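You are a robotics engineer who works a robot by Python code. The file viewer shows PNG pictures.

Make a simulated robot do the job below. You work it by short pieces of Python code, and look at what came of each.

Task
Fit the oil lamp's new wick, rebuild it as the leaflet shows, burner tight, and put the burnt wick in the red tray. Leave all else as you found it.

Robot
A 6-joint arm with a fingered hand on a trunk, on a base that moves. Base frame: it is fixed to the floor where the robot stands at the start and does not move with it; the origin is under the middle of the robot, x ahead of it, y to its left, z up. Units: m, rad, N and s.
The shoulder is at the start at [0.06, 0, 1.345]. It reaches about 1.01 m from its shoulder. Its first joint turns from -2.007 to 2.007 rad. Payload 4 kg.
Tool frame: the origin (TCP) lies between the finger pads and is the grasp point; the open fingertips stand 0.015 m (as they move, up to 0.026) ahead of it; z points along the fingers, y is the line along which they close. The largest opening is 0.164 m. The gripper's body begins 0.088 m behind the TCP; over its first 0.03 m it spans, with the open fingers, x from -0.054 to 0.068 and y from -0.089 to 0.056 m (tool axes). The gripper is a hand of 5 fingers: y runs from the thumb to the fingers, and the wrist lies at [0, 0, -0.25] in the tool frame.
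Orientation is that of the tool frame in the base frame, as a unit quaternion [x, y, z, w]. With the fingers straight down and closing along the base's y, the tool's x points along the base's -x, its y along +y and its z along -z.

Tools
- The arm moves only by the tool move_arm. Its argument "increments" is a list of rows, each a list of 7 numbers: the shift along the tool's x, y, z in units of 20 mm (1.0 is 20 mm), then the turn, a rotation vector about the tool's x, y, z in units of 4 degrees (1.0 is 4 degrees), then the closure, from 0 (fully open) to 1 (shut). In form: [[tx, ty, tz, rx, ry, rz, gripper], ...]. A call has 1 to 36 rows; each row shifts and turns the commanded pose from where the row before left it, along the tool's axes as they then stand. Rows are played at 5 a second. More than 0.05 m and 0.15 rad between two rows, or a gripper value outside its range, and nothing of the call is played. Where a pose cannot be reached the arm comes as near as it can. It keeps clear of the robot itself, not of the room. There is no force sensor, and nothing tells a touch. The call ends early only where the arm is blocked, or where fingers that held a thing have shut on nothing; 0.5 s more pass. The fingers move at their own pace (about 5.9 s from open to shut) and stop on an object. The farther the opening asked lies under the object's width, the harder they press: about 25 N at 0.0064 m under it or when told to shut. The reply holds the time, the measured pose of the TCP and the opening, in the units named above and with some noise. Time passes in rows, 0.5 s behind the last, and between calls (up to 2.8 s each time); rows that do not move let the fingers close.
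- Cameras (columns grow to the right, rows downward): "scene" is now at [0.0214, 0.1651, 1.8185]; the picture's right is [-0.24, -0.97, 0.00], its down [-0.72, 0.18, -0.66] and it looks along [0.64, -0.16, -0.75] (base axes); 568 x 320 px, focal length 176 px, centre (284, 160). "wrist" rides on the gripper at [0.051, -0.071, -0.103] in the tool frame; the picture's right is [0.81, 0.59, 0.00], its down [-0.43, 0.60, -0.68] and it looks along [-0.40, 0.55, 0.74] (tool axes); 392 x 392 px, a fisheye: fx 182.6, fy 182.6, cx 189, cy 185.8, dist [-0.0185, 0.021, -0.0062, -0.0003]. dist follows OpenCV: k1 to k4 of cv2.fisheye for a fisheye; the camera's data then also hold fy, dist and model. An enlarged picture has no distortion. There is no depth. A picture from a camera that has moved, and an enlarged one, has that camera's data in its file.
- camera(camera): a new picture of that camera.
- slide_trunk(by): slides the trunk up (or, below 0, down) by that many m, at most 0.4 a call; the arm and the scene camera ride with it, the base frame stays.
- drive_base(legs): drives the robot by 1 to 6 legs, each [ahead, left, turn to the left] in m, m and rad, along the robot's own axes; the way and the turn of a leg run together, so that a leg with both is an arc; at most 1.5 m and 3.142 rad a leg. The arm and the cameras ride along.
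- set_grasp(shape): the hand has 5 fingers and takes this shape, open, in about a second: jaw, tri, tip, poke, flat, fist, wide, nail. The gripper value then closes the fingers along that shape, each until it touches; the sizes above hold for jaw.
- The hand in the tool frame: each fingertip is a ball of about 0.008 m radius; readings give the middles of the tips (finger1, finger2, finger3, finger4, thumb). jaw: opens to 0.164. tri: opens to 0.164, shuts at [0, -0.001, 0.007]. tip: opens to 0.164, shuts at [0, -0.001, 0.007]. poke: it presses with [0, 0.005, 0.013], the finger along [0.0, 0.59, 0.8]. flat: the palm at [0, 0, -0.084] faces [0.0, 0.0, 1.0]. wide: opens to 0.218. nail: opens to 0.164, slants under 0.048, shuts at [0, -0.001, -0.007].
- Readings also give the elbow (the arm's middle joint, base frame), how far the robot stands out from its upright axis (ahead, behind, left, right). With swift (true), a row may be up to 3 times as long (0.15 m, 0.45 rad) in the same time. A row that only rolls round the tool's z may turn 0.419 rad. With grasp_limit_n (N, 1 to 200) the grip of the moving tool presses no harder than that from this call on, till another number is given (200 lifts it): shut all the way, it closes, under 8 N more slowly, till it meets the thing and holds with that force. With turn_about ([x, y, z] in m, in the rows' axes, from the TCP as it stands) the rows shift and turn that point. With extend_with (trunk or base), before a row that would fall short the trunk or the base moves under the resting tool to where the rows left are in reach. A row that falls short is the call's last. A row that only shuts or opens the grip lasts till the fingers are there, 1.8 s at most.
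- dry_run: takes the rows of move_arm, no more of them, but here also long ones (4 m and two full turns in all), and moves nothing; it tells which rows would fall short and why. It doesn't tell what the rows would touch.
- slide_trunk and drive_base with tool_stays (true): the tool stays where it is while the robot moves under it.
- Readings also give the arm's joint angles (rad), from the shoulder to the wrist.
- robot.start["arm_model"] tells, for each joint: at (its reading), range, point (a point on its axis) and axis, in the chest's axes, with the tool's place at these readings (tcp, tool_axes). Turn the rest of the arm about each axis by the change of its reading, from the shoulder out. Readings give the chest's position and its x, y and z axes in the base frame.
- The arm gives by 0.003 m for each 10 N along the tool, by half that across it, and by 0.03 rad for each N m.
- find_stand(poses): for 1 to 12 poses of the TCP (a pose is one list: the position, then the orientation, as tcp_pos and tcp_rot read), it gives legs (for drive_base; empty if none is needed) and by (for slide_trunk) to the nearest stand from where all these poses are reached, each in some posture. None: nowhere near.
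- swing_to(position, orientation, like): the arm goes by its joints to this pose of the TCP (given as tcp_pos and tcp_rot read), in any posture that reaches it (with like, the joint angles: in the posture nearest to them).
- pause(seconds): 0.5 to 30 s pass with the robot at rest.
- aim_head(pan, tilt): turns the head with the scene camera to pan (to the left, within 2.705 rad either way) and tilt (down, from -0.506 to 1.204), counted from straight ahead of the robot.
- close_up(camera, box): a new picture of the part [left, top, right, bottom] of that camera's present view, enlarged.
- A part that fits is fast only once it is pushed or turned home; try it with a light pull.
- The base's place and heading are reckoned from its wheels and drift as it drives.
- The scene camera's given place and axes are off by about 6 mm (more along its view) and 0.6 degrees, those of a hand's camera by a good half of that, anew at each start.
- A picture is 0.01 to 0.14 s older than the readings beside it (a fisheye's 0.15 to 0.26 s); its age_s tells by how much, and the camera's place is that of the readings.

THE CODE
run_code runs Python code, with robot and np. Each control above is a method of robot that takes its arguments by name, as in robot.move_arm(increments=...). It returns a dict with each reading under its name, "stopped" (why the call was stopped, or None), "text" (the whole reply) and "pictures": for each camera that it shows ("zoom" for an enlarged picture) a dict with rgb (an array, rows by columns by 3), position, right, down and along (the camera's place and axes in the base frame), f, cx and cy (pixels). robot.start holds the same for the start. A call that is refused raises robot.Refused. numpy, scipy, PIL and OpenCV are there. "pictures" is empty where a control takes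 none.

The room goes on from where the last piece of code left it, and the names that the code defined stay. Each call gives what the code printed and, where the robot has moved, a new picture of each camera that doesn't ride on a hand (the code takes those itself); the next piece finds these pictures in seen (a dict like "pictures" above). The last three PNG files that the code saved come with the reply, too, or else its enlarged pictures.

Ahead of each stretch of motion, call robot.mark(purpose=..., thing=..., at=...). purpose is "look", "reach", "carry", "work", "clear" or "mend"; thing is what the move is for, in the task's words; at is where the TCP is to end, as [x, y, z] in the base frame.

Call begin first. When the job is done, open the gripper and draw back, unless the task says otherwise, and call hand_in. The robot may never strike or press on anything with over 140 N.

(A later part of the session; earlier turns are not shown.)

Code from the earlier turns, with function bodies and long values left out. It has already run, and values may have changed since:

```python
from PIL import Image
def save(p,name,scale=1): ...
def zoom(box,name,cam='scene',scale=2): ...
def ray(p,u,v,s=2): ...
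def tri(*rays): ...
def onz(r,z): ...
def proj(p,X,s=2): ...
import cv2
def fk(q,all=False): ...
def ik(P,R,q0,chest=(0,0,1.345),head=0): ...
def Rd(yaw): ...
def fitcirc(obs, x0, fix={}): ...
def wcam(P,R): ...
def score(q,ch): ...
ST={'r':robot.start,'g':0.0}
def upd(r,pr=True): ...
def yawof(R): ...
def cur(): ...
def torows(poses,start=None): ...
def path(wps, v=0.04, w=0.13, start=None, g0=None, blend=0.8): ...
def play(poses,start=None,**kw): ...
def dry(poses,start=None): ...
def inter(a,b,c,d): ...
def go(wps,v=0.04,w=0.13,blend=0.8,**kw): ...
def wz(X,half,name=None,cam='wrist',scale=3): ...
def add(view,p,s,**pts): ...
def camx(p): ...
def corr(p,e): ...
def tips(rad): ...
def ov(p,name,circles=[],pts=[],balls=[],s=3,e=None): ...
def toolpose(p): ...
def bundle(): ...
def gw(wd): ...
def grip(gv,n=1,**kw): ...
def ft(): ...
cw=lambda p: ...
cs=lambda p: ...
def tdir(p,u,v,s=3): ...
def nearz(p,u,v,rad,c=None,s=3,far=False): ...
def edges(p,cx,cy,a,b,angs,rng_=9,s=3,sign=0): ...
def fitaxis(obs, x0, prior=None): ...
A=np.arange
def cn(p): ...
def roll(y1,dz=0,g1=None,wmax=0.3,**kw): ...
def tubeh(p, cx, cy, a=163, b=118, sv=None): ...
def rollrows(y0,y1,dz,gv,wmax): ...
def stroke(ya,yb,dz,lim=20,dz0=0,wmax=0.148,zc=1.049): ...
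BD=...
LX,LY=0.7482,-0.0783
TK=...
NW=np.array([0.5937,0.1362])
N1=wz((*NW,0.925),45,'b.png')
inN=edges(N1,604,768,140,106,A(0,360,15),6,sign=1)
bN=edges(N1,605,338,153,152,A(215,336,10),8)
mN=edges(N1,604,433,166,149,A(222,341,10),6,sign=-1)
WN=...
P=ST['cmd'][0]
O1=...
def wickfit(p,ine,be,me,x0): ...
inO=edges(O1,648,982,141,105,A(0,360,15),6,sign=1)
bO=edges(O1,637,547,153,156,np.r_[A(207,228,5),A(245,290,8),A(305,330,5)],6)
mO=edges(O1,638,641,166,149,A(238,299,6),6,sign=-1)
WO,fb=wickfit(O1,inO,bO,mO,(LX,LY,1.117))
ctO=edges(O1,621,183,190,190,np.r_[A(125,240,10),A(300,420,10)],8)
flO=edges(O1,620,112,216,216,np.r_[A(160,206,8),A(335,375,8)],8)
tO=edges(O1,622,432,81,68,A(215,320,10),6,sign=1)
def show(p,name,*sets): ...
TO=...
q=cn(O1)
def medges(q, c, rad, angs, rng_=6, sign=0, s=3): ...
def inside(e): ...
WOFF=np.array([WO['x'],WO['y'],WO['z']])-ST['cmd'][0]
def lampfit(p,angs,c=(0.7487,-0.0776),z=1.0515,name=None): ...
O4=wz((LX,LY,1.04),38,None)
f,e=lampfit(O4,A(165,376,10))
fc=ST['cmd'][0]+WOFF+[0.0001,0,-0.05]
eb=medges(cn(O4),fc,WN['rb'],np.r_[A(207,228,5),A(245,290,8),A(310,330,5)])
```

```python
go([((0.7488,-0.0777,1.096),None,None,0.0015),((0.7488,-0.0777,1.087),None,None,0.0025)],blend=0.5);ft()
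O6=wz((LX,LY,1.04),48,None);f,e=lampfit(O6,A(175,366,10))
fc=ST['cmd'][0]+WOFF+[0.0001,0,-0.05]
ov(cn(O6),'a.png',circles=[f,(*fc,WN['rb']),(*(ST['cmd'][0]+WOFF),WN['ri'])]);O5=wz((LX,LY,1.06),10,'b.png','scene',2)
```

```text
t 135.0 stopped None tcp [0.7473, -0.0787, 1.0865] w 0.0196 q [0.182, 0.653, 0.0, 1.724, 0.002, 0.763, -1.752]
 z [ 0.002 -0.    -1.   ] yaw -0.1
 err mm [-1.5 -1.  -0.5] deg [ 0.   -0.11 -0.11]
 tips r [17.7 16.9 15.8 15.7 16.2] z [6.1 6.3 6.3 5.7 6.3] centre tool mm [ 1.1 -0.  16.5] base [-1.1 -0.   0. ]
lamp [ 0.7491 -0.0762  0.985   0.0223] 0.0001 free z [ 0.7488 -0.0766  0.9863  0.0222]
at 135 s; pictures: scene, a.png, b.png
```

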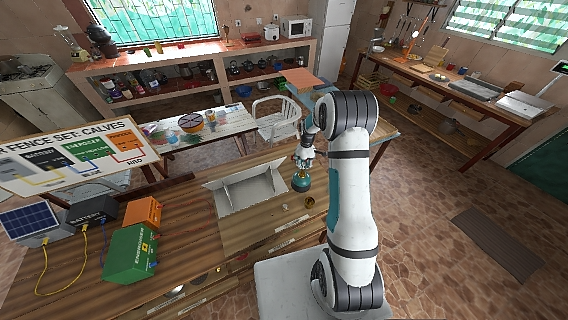

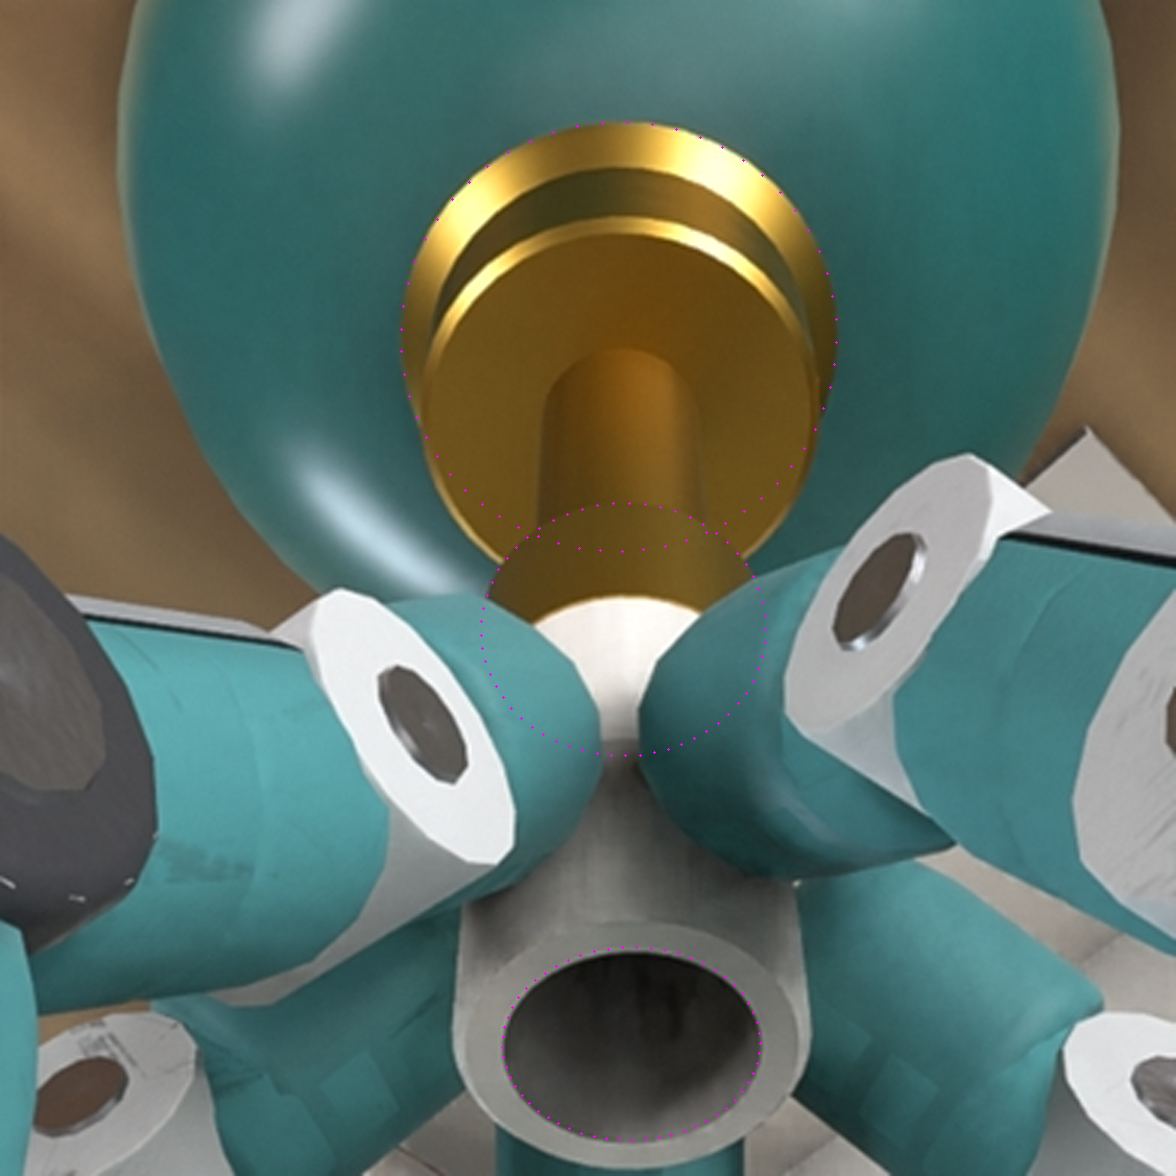

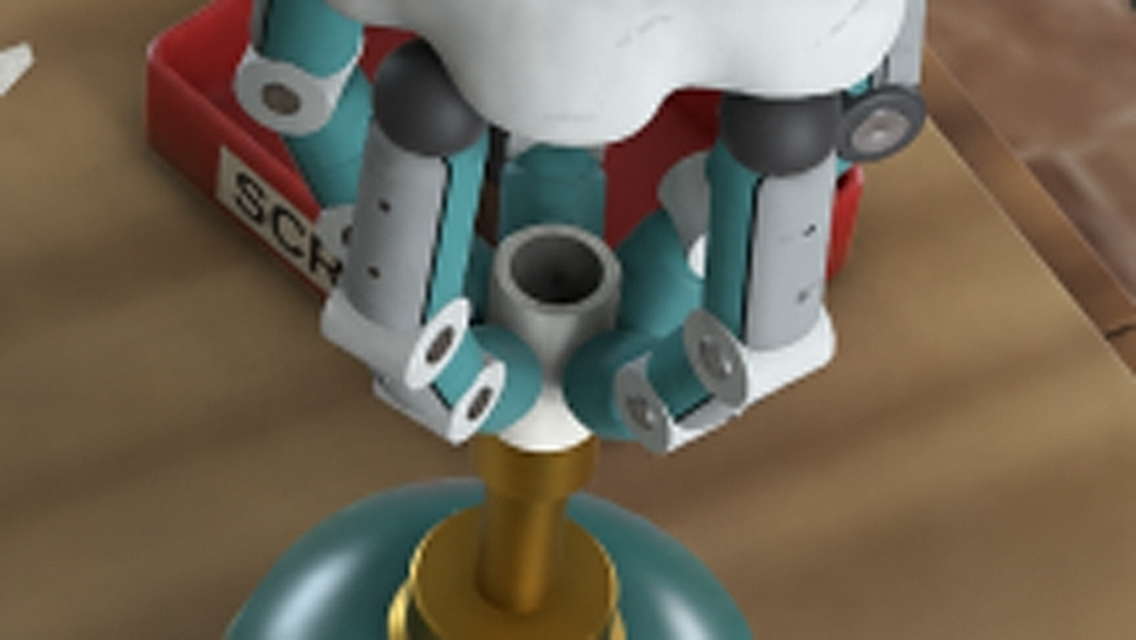

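```python
robot.mark(purpose='work',thing='new wick',at=[0.749,-0.0775,1.043])
go([((0.7490,-0.0774,1.080),None,None,0.004),((0.7490,-0.0774,1.05),None,None,0.006),((0.7490,-0.0774,1.0425),None,None,0.003)],blend=0.6);ft()
O7=wz((LX,LY,1.03),50,'a.png');f,e=lampfit(O7,A(195,346,10));O5=wz((LX,LY,1.04),10,'b.png','scene',2)
print(toolpose(O7)[0])
```

```text
t 137.6 stopped None tcp [0.7491, -0.0792, 1.0459] w 0.0198 q [0.182, 0.737, 0.0, 1.703, 0.002, 0.698, -1.752]
 z [ 0.002 -0.    -1.   ] yaw -0.1
 err mm [ 0.1 -1.8  3.4] deg [ 0.   -0.11 -0.11]
 tips r [16.6 16.9 15.8 15.7 16.2] z [5.9 6.3 6.3 5.7 6.3] centre tool mm [ 0.7  0.1 16.2] base [-0.7  0.1  0. ]
lamp [ 0.7472 -0.0777  0.985   0.0221] 0.0001 free z [ 0.7476 -0.0773  0.984   0.0222]
[ 0.7498221  -0.07954397  1.04708198]
at 138 s; pictures: scene, a.png, b.png
```

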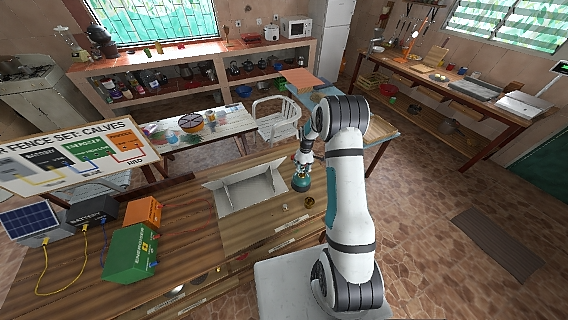

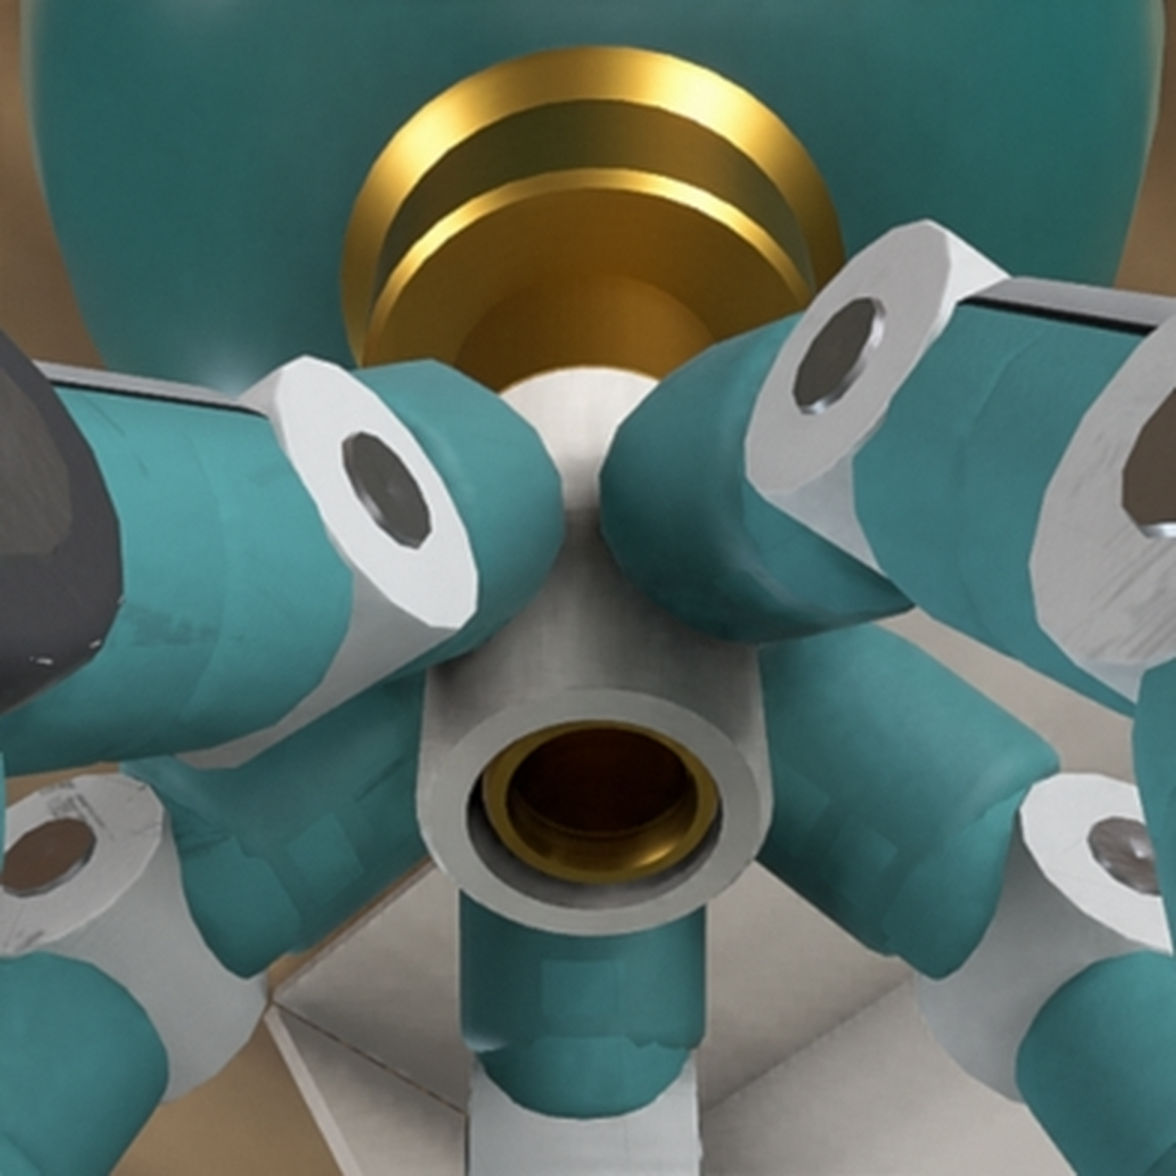

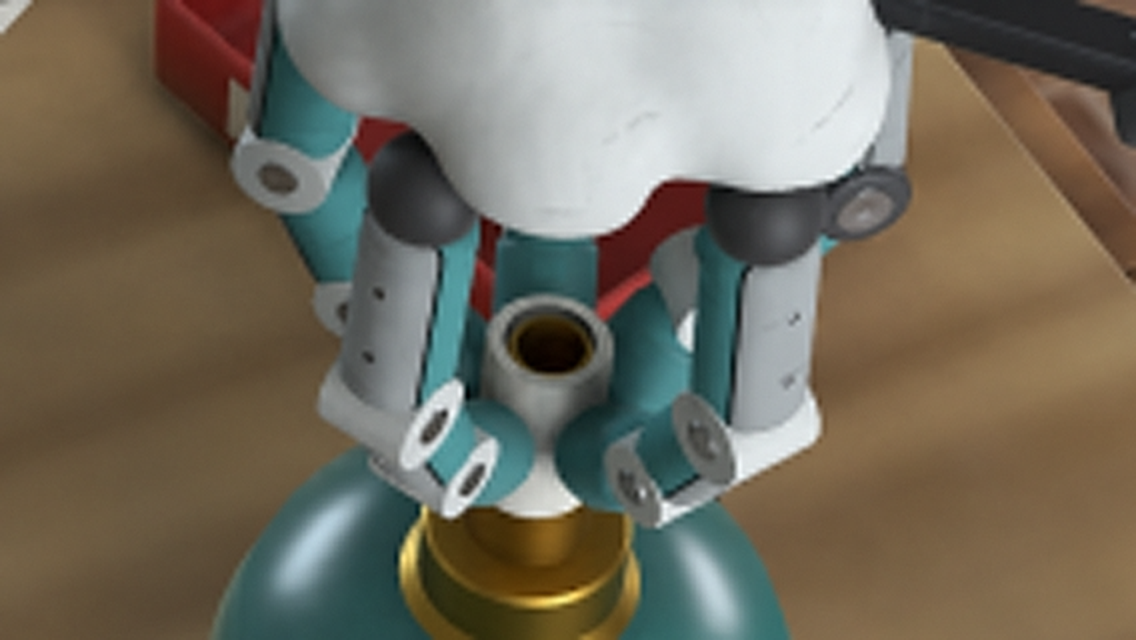

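```python
robot.mark(purpose='clear',thing='new wick',at=[0.748,-0.078,1.09])
grip(gw(0.042))
O8=wz((LX,LY,1.035),50,'a.png')
BP=np.array([0.5990,-0.0758])
robot.mark(purpose='reach',thing='burner',at=[0.599,-0.076,0.940])
go([((0.7485,-0.0778,1.09),None,None,0.016),((0.68,-0.077,1.09),None,gw(0.054)),((0.61,-0.076,1.05),None,gw(0.068)),((*BP,0.99),None,gw(0.075)),((*BP,0.940),None,None,0.015)],v=0.035);ft()
P1=wz((*BP,0.93),60,'b.png');P2=wz((0.79,-0.09,0.98),24,'c.png','scene');print(toolpose(P1)[0])
def rimfit(p,c,prior=None):
    q=cn(p);c=np.array(c,float);an=np.r_[A(135,211,8),A(330,406,8),A(60,121,10)]
    for rg in (24,5):
        e=inside(medges(q,c+[0,0,BD['hs']],BD['rs'],A(0,360,15),rg,sign=1));D=fitaxis([(q,e,BD['hs'],BD['rs'])],dict(x=c[0],y=c[1],z=c[2],tx=0,ty=0),dict(tx=(0,.002),ty=(0,.002)));c=np.array([D['x'],D['y'],D['z']])
    e2=inside(medges(q,c,0.03,an,8));D=fitaxis([(q,e,BD['hs'],BD['rs']),(q,e2,0,0.03)],dict(x=c[0],y=c[1],z=c[2],tx=0,ty=0),prior)
    return D,e,e2
BP1,e,e2=rimfit(P1,(*BP,0.942),dict(tx=(0,.003),ty=(0,.003)));show(P1,'b.png',e,e2)
```

```text
t 139.1 stopped None tcp [0.7487, -0.0788, 1.0421] w 0.0416 q [0.182, 0.742, 0.0, 1.707, 0.002, 0.689, -1.752]
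 z [ 0.002 -0.    -1.   ] yaw -0.1
 tips r [29.8 29.1 27.9 28.7 28.7] z [6.7 5.5 5.7 6.3 7.4] centre tool mm [ 0.7 -0.2 28.8] base [-0.7 -0.2  0. ]
t 142.6 stopped None tcp [0.5988, -0.0767, 0.941] w 0.0734 q [0.243, 0.764, 0.0, 2.133, 0.005, 0.243, -1.817]
 z [ 0.002 -0.    -1.   ] yaw -0.1
 err mm [-0.2 -0.9  1. ] deg [ 0.   -0.11 -0.11]
 tips r [45.6 46.2 45.1 45.3 44.8] z [6.7 6.9 6.4 7.3 6.7] centre tool mm [ 0.4  0.4 45.4] base [-0.4  0.4  0. ]
[ 0.5991918  -0.07578841  0.93973602]
{'x': 0.5995, 'y': -0.0762, 'z': 0.9404, 'tx': 0.0002, 'ty': 0.0} rms 0.22
{'x': 0.5994, 'y': -0.0763, 'z': 0.9404, 'tx': 0.0002, 'ty': 0.0} rms 0.2
{'x': 0.5993, 'y': -0.0765, 'z': 0.9406, 'tx': 0.0055, 'ty': 0.0036} rms 0.63
at 143 s; pictures: scene, a.png, c.png, b.png
```

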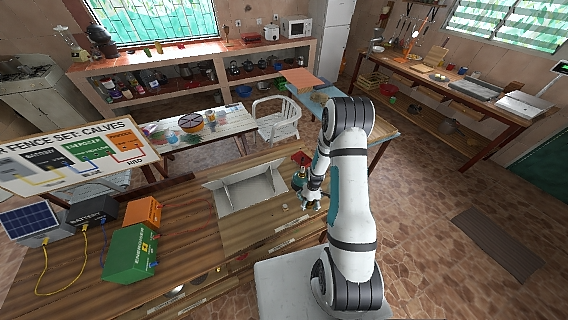

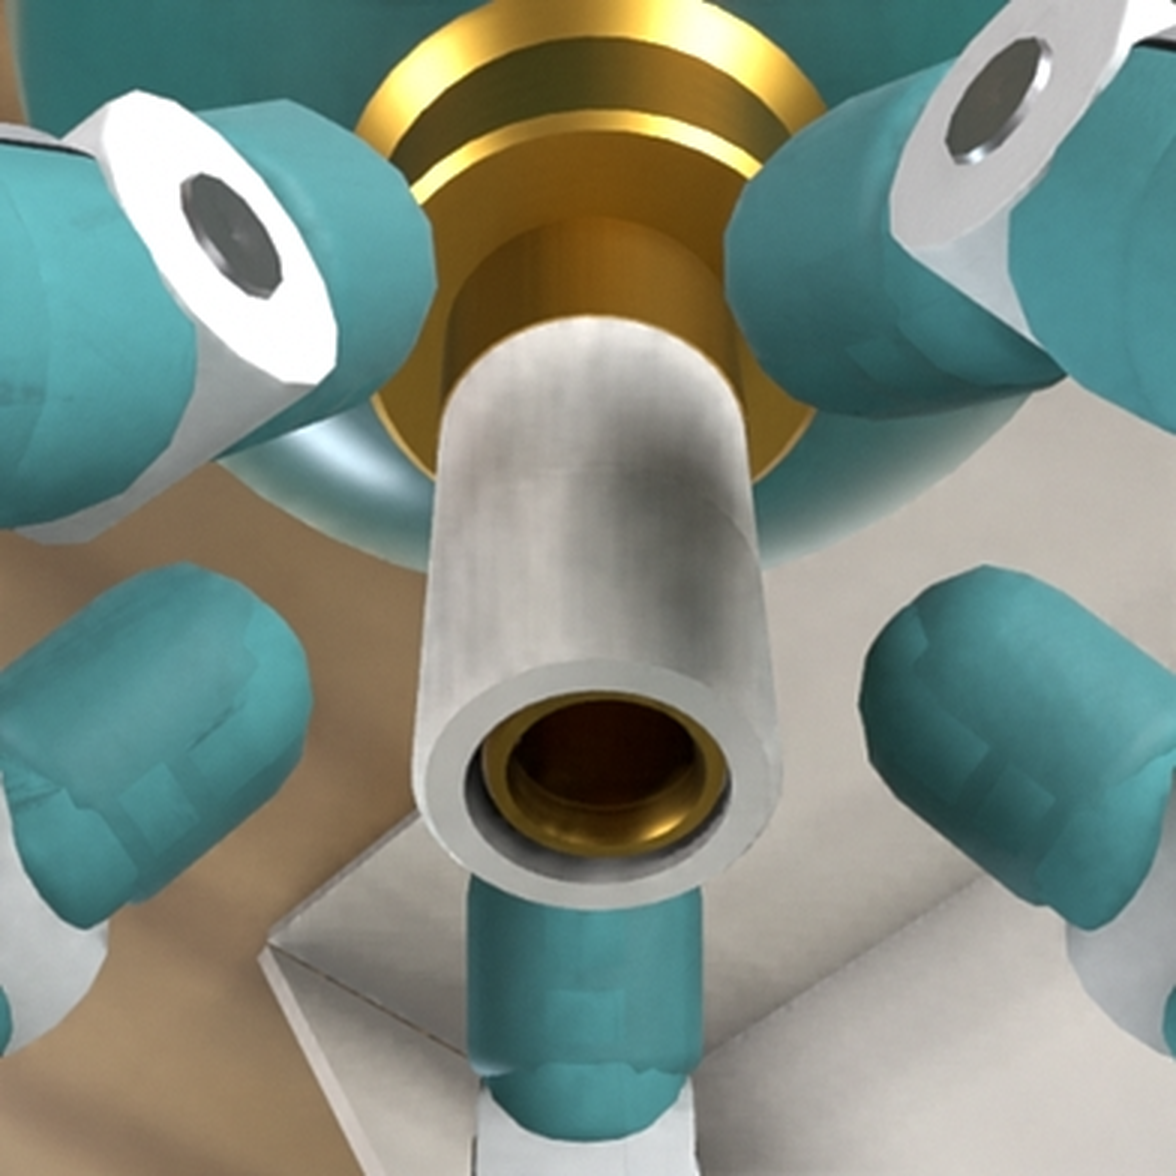

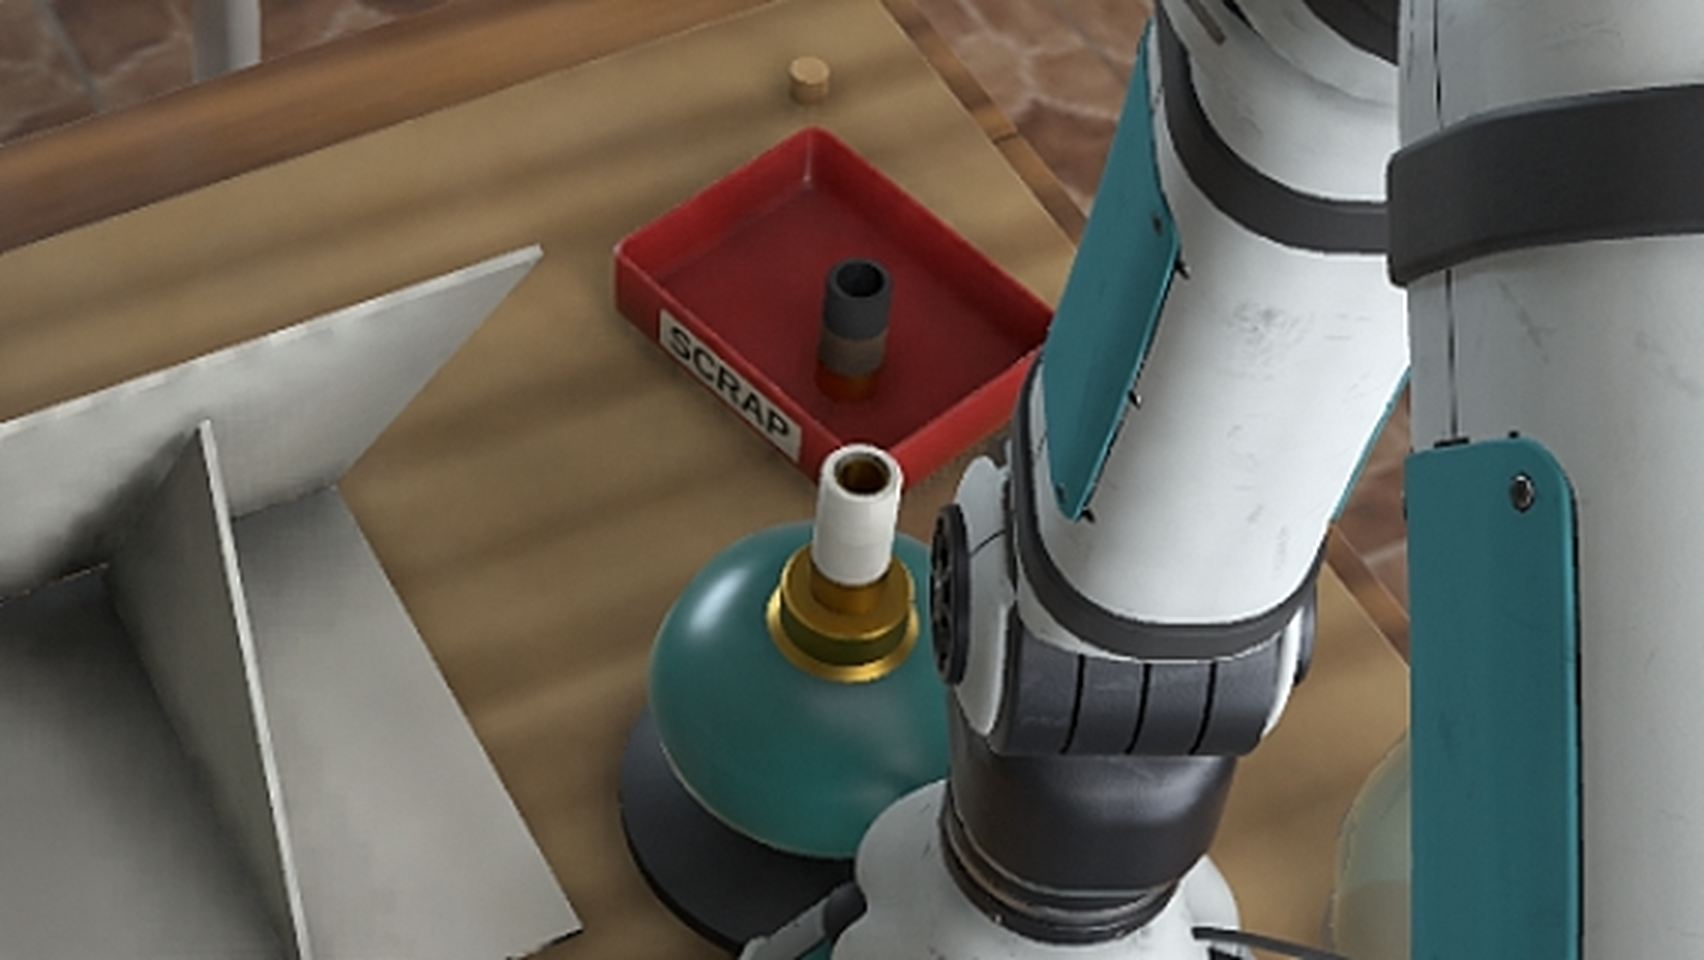

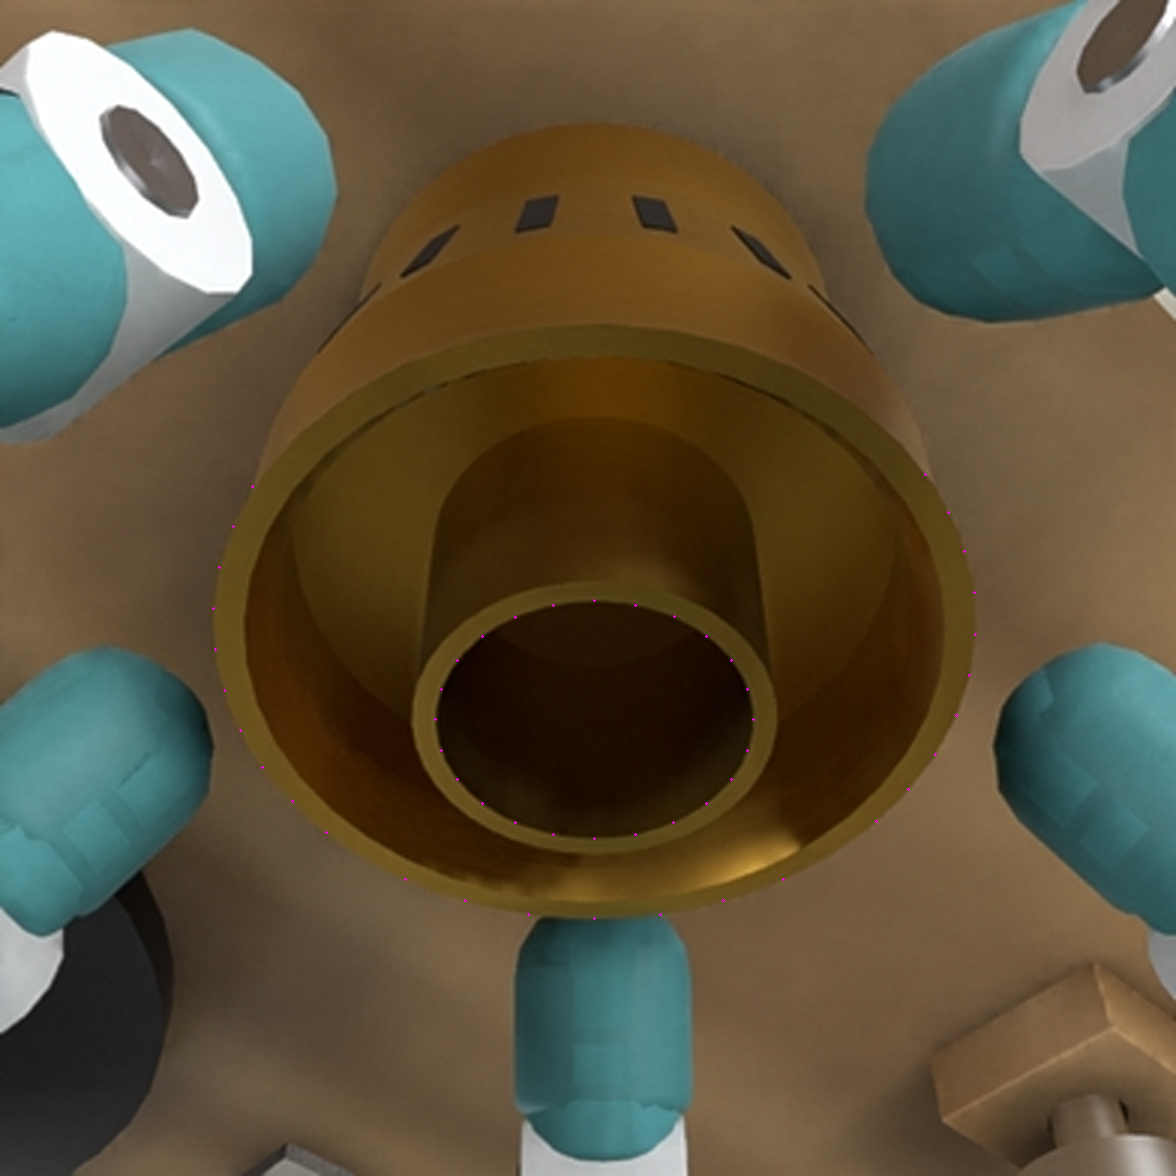

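```python
grip(1,grasp_limit_n=15)
P3=wz((*BP,0.93),60,None);BP3,e,e2=rimfit(P3,(*BP,0.941))
robot.mark(purpose='carry',thing='burner',at=[0.748,-0.078,1.047])
if 0.048<ST['r']['grip_width']<0.062:
    go([((*BP,0.96),None,None,0.012),((0.60,-0.076,1.05),Rd(10),None),((0.645,-0.077,1.128),Rd(35),None),((0.748,-0.078,1.128),Rd(67),None),((0.748,-0.078,1.116),None,None,0.008)],v=0.033);ft()
    Q1=wz((LX,LY,1.075),58,None);BQ,e,e2=rimfit(Q1,(0.748,-0.078,1.117));f,e3=lampfit(Q1,A(170,371,10),c=(0.748,-0.078));show(Q1,'a.png',e,e2,e3)
    Q2=wz((LX,LY,1.06),12,'b.png','scene');print(toolpose(Q1)[0])
```

```text
t 144.3 stopped None tcp [0.5988, -0.0767, 0.9409] w 0.0516 q [0.243, 0.764, 0.0, 2.133, 0.005, 0.243, -1.817]
 z [ 0.002 -0.    -1.   ] yaw -0.1
 tips r [32.7 34.3 35.  33.9 31.5] z [6.1 5.8 5.7 6.2 6.3] centre tool mm [-0.6  1.6 33.5] base [0.6 1.6 0. ]
{'x': 0.5995, 'y': -0.0748, 'z': 0.942, 'tx': 0.0006, 'ty': -0.0016} rms 7.15
{'x': 0.5994, 'y': -0.075, 'z': 0.9423, 'tx': 0.0004, 'ty': -0.0003} rms 2.85
{'x': 0.5998, 'y': -0.0743, 'z': 0.9417, 'tx': 0.0015, 'ty': -0.0265} rms 2.25
t 147.9 stopped None tcp [0.7481, -0.081, 1.1161] w 0.0519 q [0.185, 0.6, 0.0, 1.721, 0.002, 0.817, -2.923]
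 z [ 0.002  0.001 -1.   ] yaw 66.8
 err mm [ 0.1 -3.   0.1] deg [ 0.06 -0.1  -0.16]
 tips r [32.7 35.8 34.4 33.9 31.5] z [6.1 6.1 5.4 6.2 6.3] centre tool mm [-0.2  1.8 33.7] base [-1.6  0.9  0. ]
{'x': 0.7494, 'y': -0.0804, 'z': 1.1211, 'tx': 0.001, 'ty': -0.0013} rms 10.05
{'x': 0.7494, 'y': -0.0805, 'z': 1.1213, 'tx': 0.0012, 'ty': 0.0004} rms 2.58
{'x': 0.7492, 'y': -0.0801, 'z': 1.1208, 'tx': 0.0236, 'ty': -0.0075} rms 4.25
lamp [ 0.7472 -0.076   0.985   0.0222] 0.0001 free z [ 0.7471 -0.0759  0.9846  0.0222]
[ 0.74812113 -0.08033069  1.11719097]
at 148 s; pictures: scene, a.png, b.png
```

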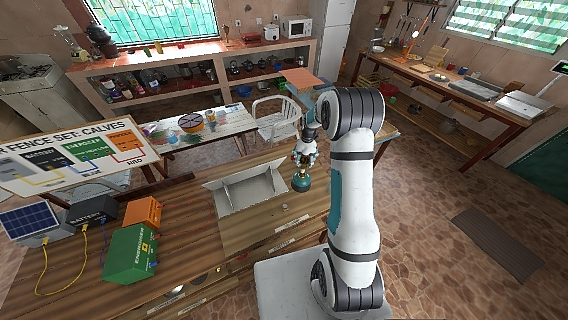

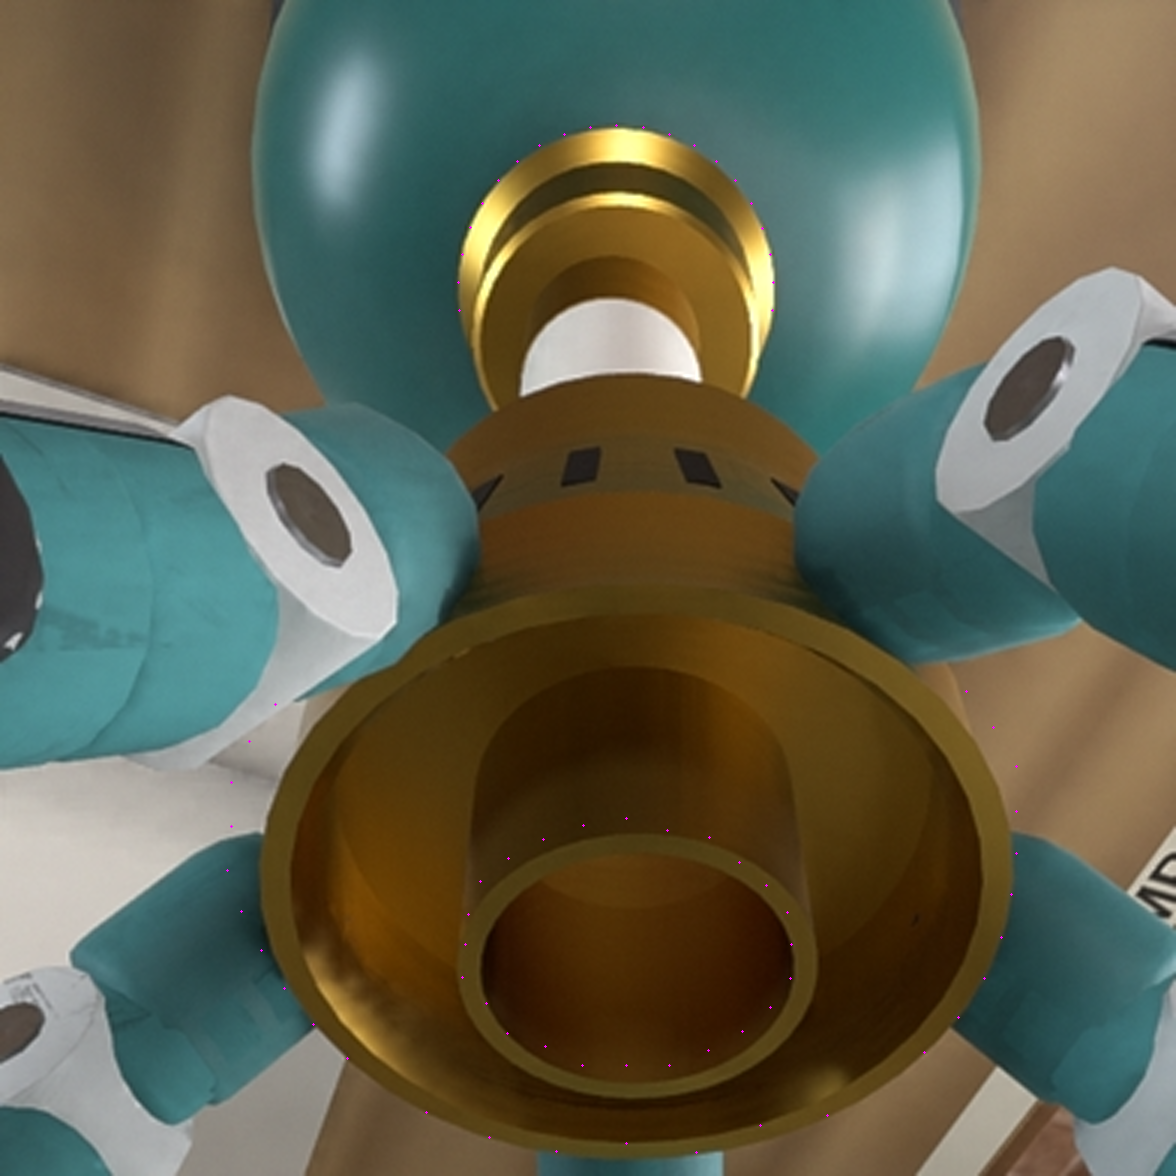

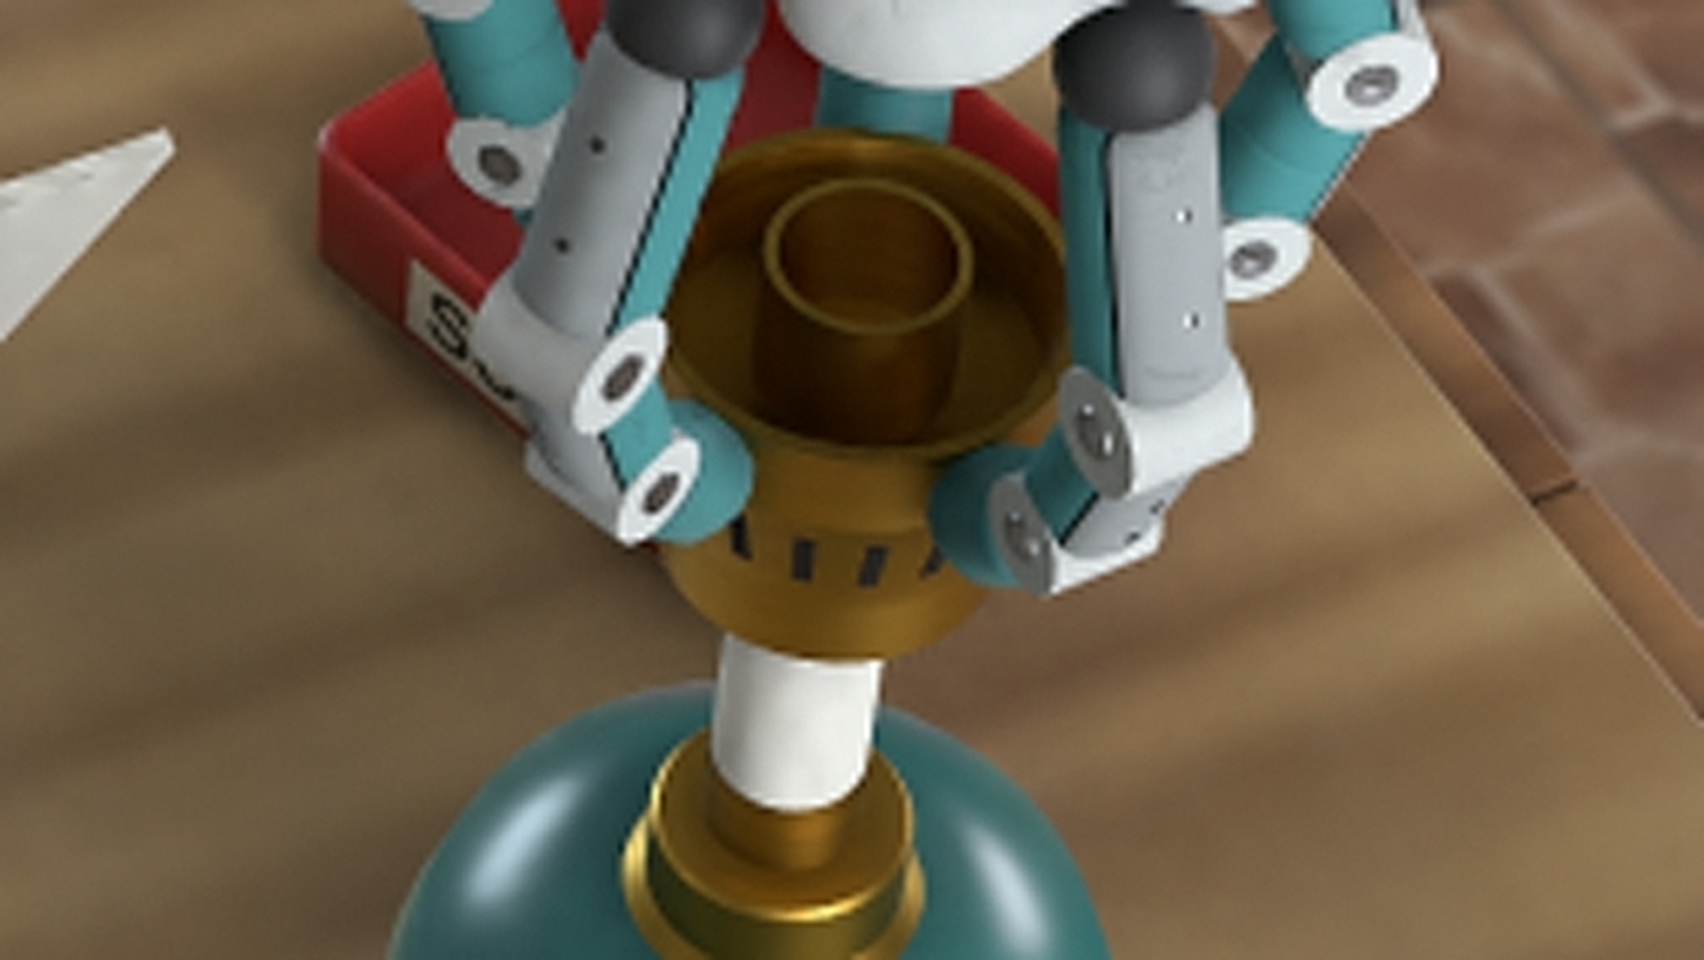

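```python
ran=np.r_[A(135,211,8),A(330,406,8),A(60,121,10),A(250,291,10)]
sP=edges(P1,594.5,719,159,119,A(0,360,15),5,sign=1);rP=edges(P1,595,621,382,297,ran,5);bP=edges(P1,597,345,236,222,A(205,336,8),9)
BM=fitaxis([(cn(P1),rP,0,0.030),(cn(P1),sP,'hs','rs'),(cn(P1),bP,'hb','rb')],dict(x=.599,y=-.076,z=.94,tx=0,ty=0,hs=.0068,rs=.012,hb=-.05,rb=.0235),dict(tx=(0.002,.001),ty=(0,.001)))
sQ=edges(Q1,638,968,156,115,A(0,360,15),5);rQ=inside(edges(Q1,636,871,377,287,ran,6));bQ=edges(Q1,634,596,234,224,A(225,316,8),9)
BQ=fitaxis([(cn(Q1),rQ,0,0.030),(cn(Q1),sQ,BM['hs'],BM['rs']),(cn(Q1),bQ,BM['hb'],BM['rb'])],dict(x=.748,y=-.078,z=1.117,tx=0,ty=0))
show(Q1,'a.png',sQ,rQ,bQ);show(P1,'b.png',sP,rP,bP)
print(ST['cmd'][0])
# scene check: burner and lamp in the same picture
q=cs(Q2);fs=edges(Q2,773,870,151,125,np.r_[A(140,201,10),A(-10,41,10)],8);fs=fs[fs[:,1]<950]
print(fitcirc([(q,3,fs)],[LX,LY,.985,.022],{2:.985}),onz(ray(q,869,256,3),BQ['z']+BM['hs']),onz(ray(q,781,820,3),1.0009))
```

```text
{'x': 0.5993, 'y': -0.0765, 'z': 0.9405, 'tx': 0.0021, 'ty': 0.0003, 'hs': 0.0071, 'rs': 0.0121, 'hb': -0.0493, 'rb': 0.0242} rms 0.39
{'x': 0.7458, 'y': -0.0761, 'z': 1.1175, 'tx': -0.0015, 'ty': -0.0027} rms 0.36
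[ 0.748 -0.078  1.116]
(array([ 0.7501, -0.0793,  0.985 ,  0.022 ]), 0.0003) [ 0.7472 -0.08    1.1246] [ 0.7489 -0.0789  1.0009]
at 148 s; pictures: a.png, b.png
```

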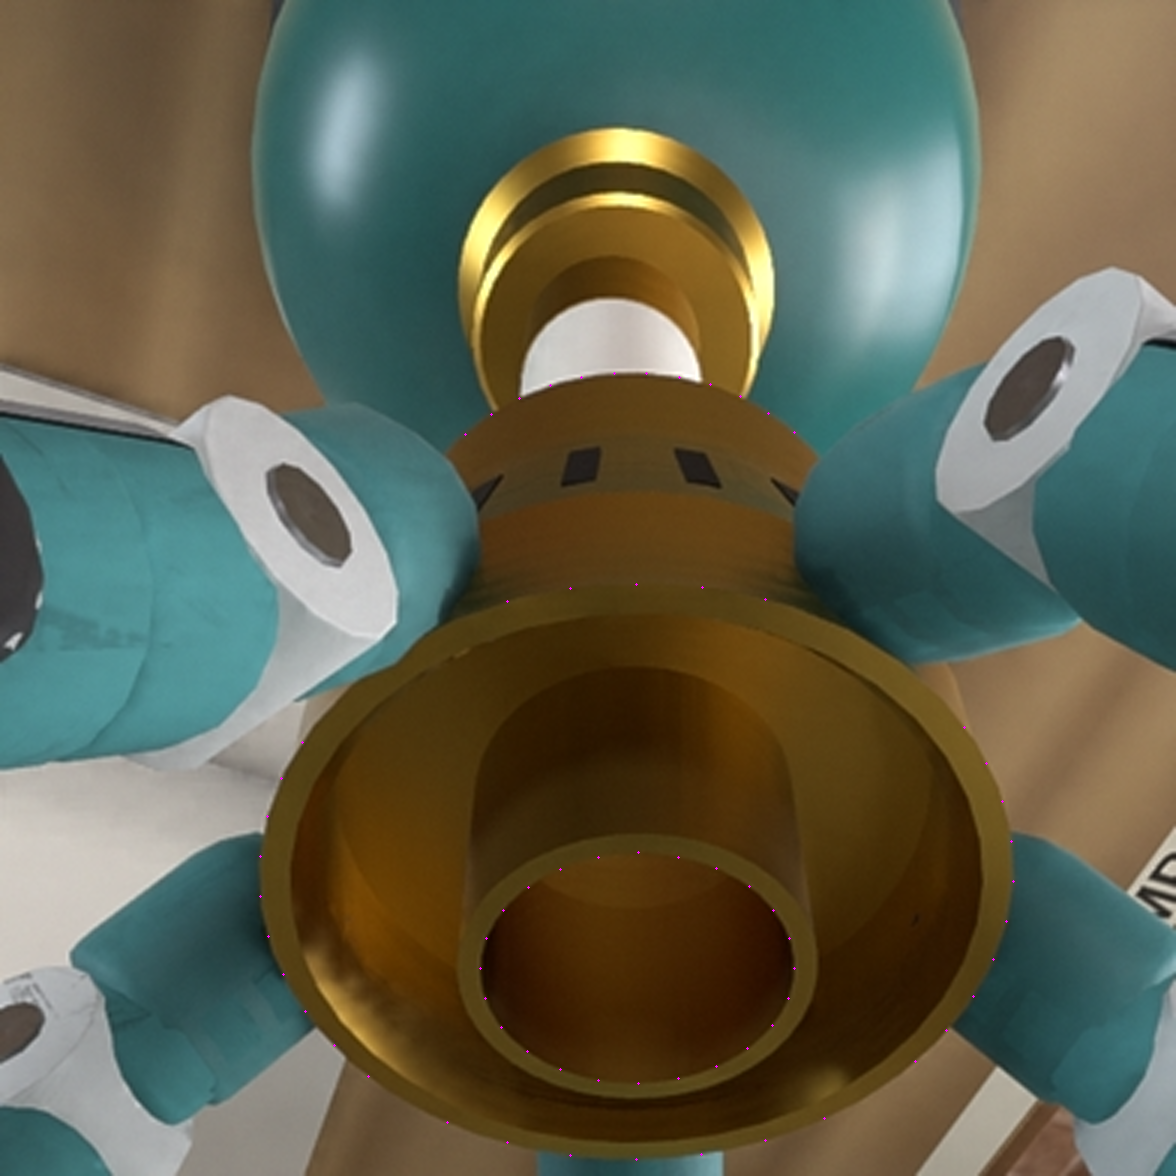

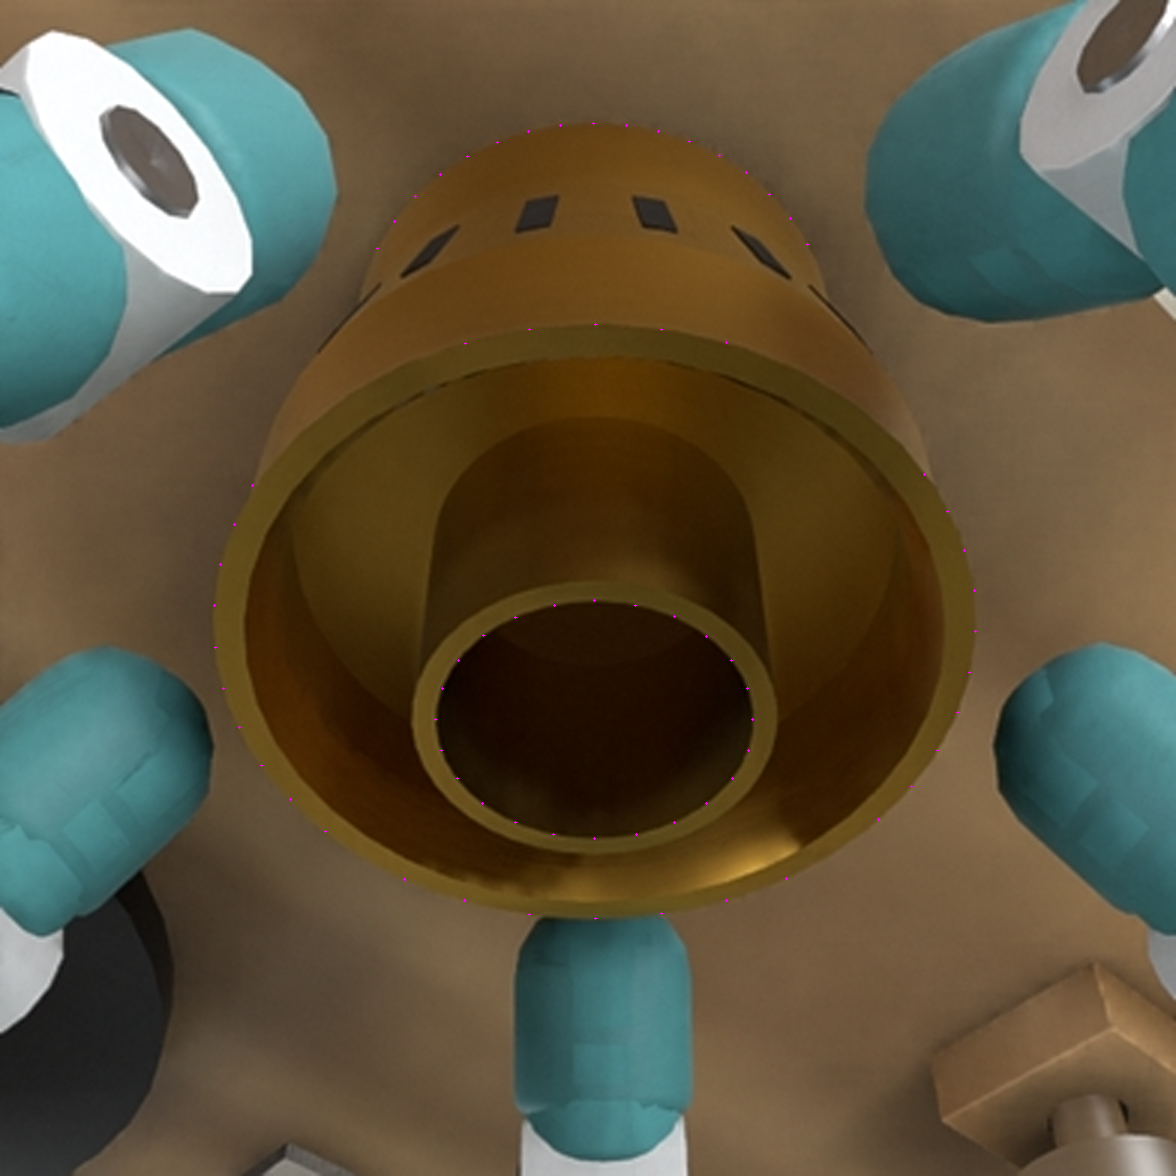

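```python
BOFF=np.array([BQ['x'],BQ['y'],BQ['z']])-ST['cmd'][0]
def burnfit(p,c,rg=10,bot=True):
    q=cn(p);c=np.array(c,float)
    s_=inside(medges(q,c+[0,0,BM['hs']],BM['rs'],A(0,360,15),rg));r_=inside(medges(q,c,0.03,ran,rg));b_=inside(medges(q,c+[0,0,BM['hb']],BM['rb'],A(228,313,7),rg))
    D=fitaxis([(q,r_,0,0.030),(q,s_,BM['hs'],BM['rs'])]+([(q,b_,BM['hb'],BM['rb'])] if bot else []),dict(x=c[0],y=c[1],z=c[2],tx=0,ty=0));return D,np.vstack([s_,r_,b_])
go([((0.7497,-0.0775,1.108),None,None,0.005),((0.7497,-0.0775,1.095),None,None,0.005)],blend=0.5);ft()
Q3=wz((LX,LY,1.07),56,None);D,e=burnfit(Q3,ST['cmd'][0]+BOFF);f,e3=lampfit(Q3,A(185,356,10),c=(0.748,-0.076));show(Q3,'a.png',e,e3)
Q4=wz((LX,LY,1.05),12,'b.png','scene',2)
```

```text
t 149.7 stopped None tcp [0.75, -0.0787, 1.0943] w 0.0522 q [0.182, 0.644, 0.0, 1.716, 0.002, 0.778, -2.918]
 z [ 0.002  0.001 -1.   ] yaw 66.7
 err mm [ 0.3 -1.2 -0.7] deg [ 0.06 -0.1  -0.26]
 tips r [32.8 34.8 35.8 33.9 31.5] z [6.  6.  6.7 6.2 6.3] centre tool mm [-0.7  2.  33.8] base [-1.5  1.4  0. ]
{'x': 0.7474, 'y': -0.0754, 'z': 1.0967, 'tx': -0.0048, 'ty': 0.0049} rms 1.06
lamp [ 0.7467 -0.0765  0.985   0.0223] 0.0002 free z [ 0.7468 -0.0767  0.9858  0.0222]
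at 150 s; pictures: scene, a.png, b.png
```

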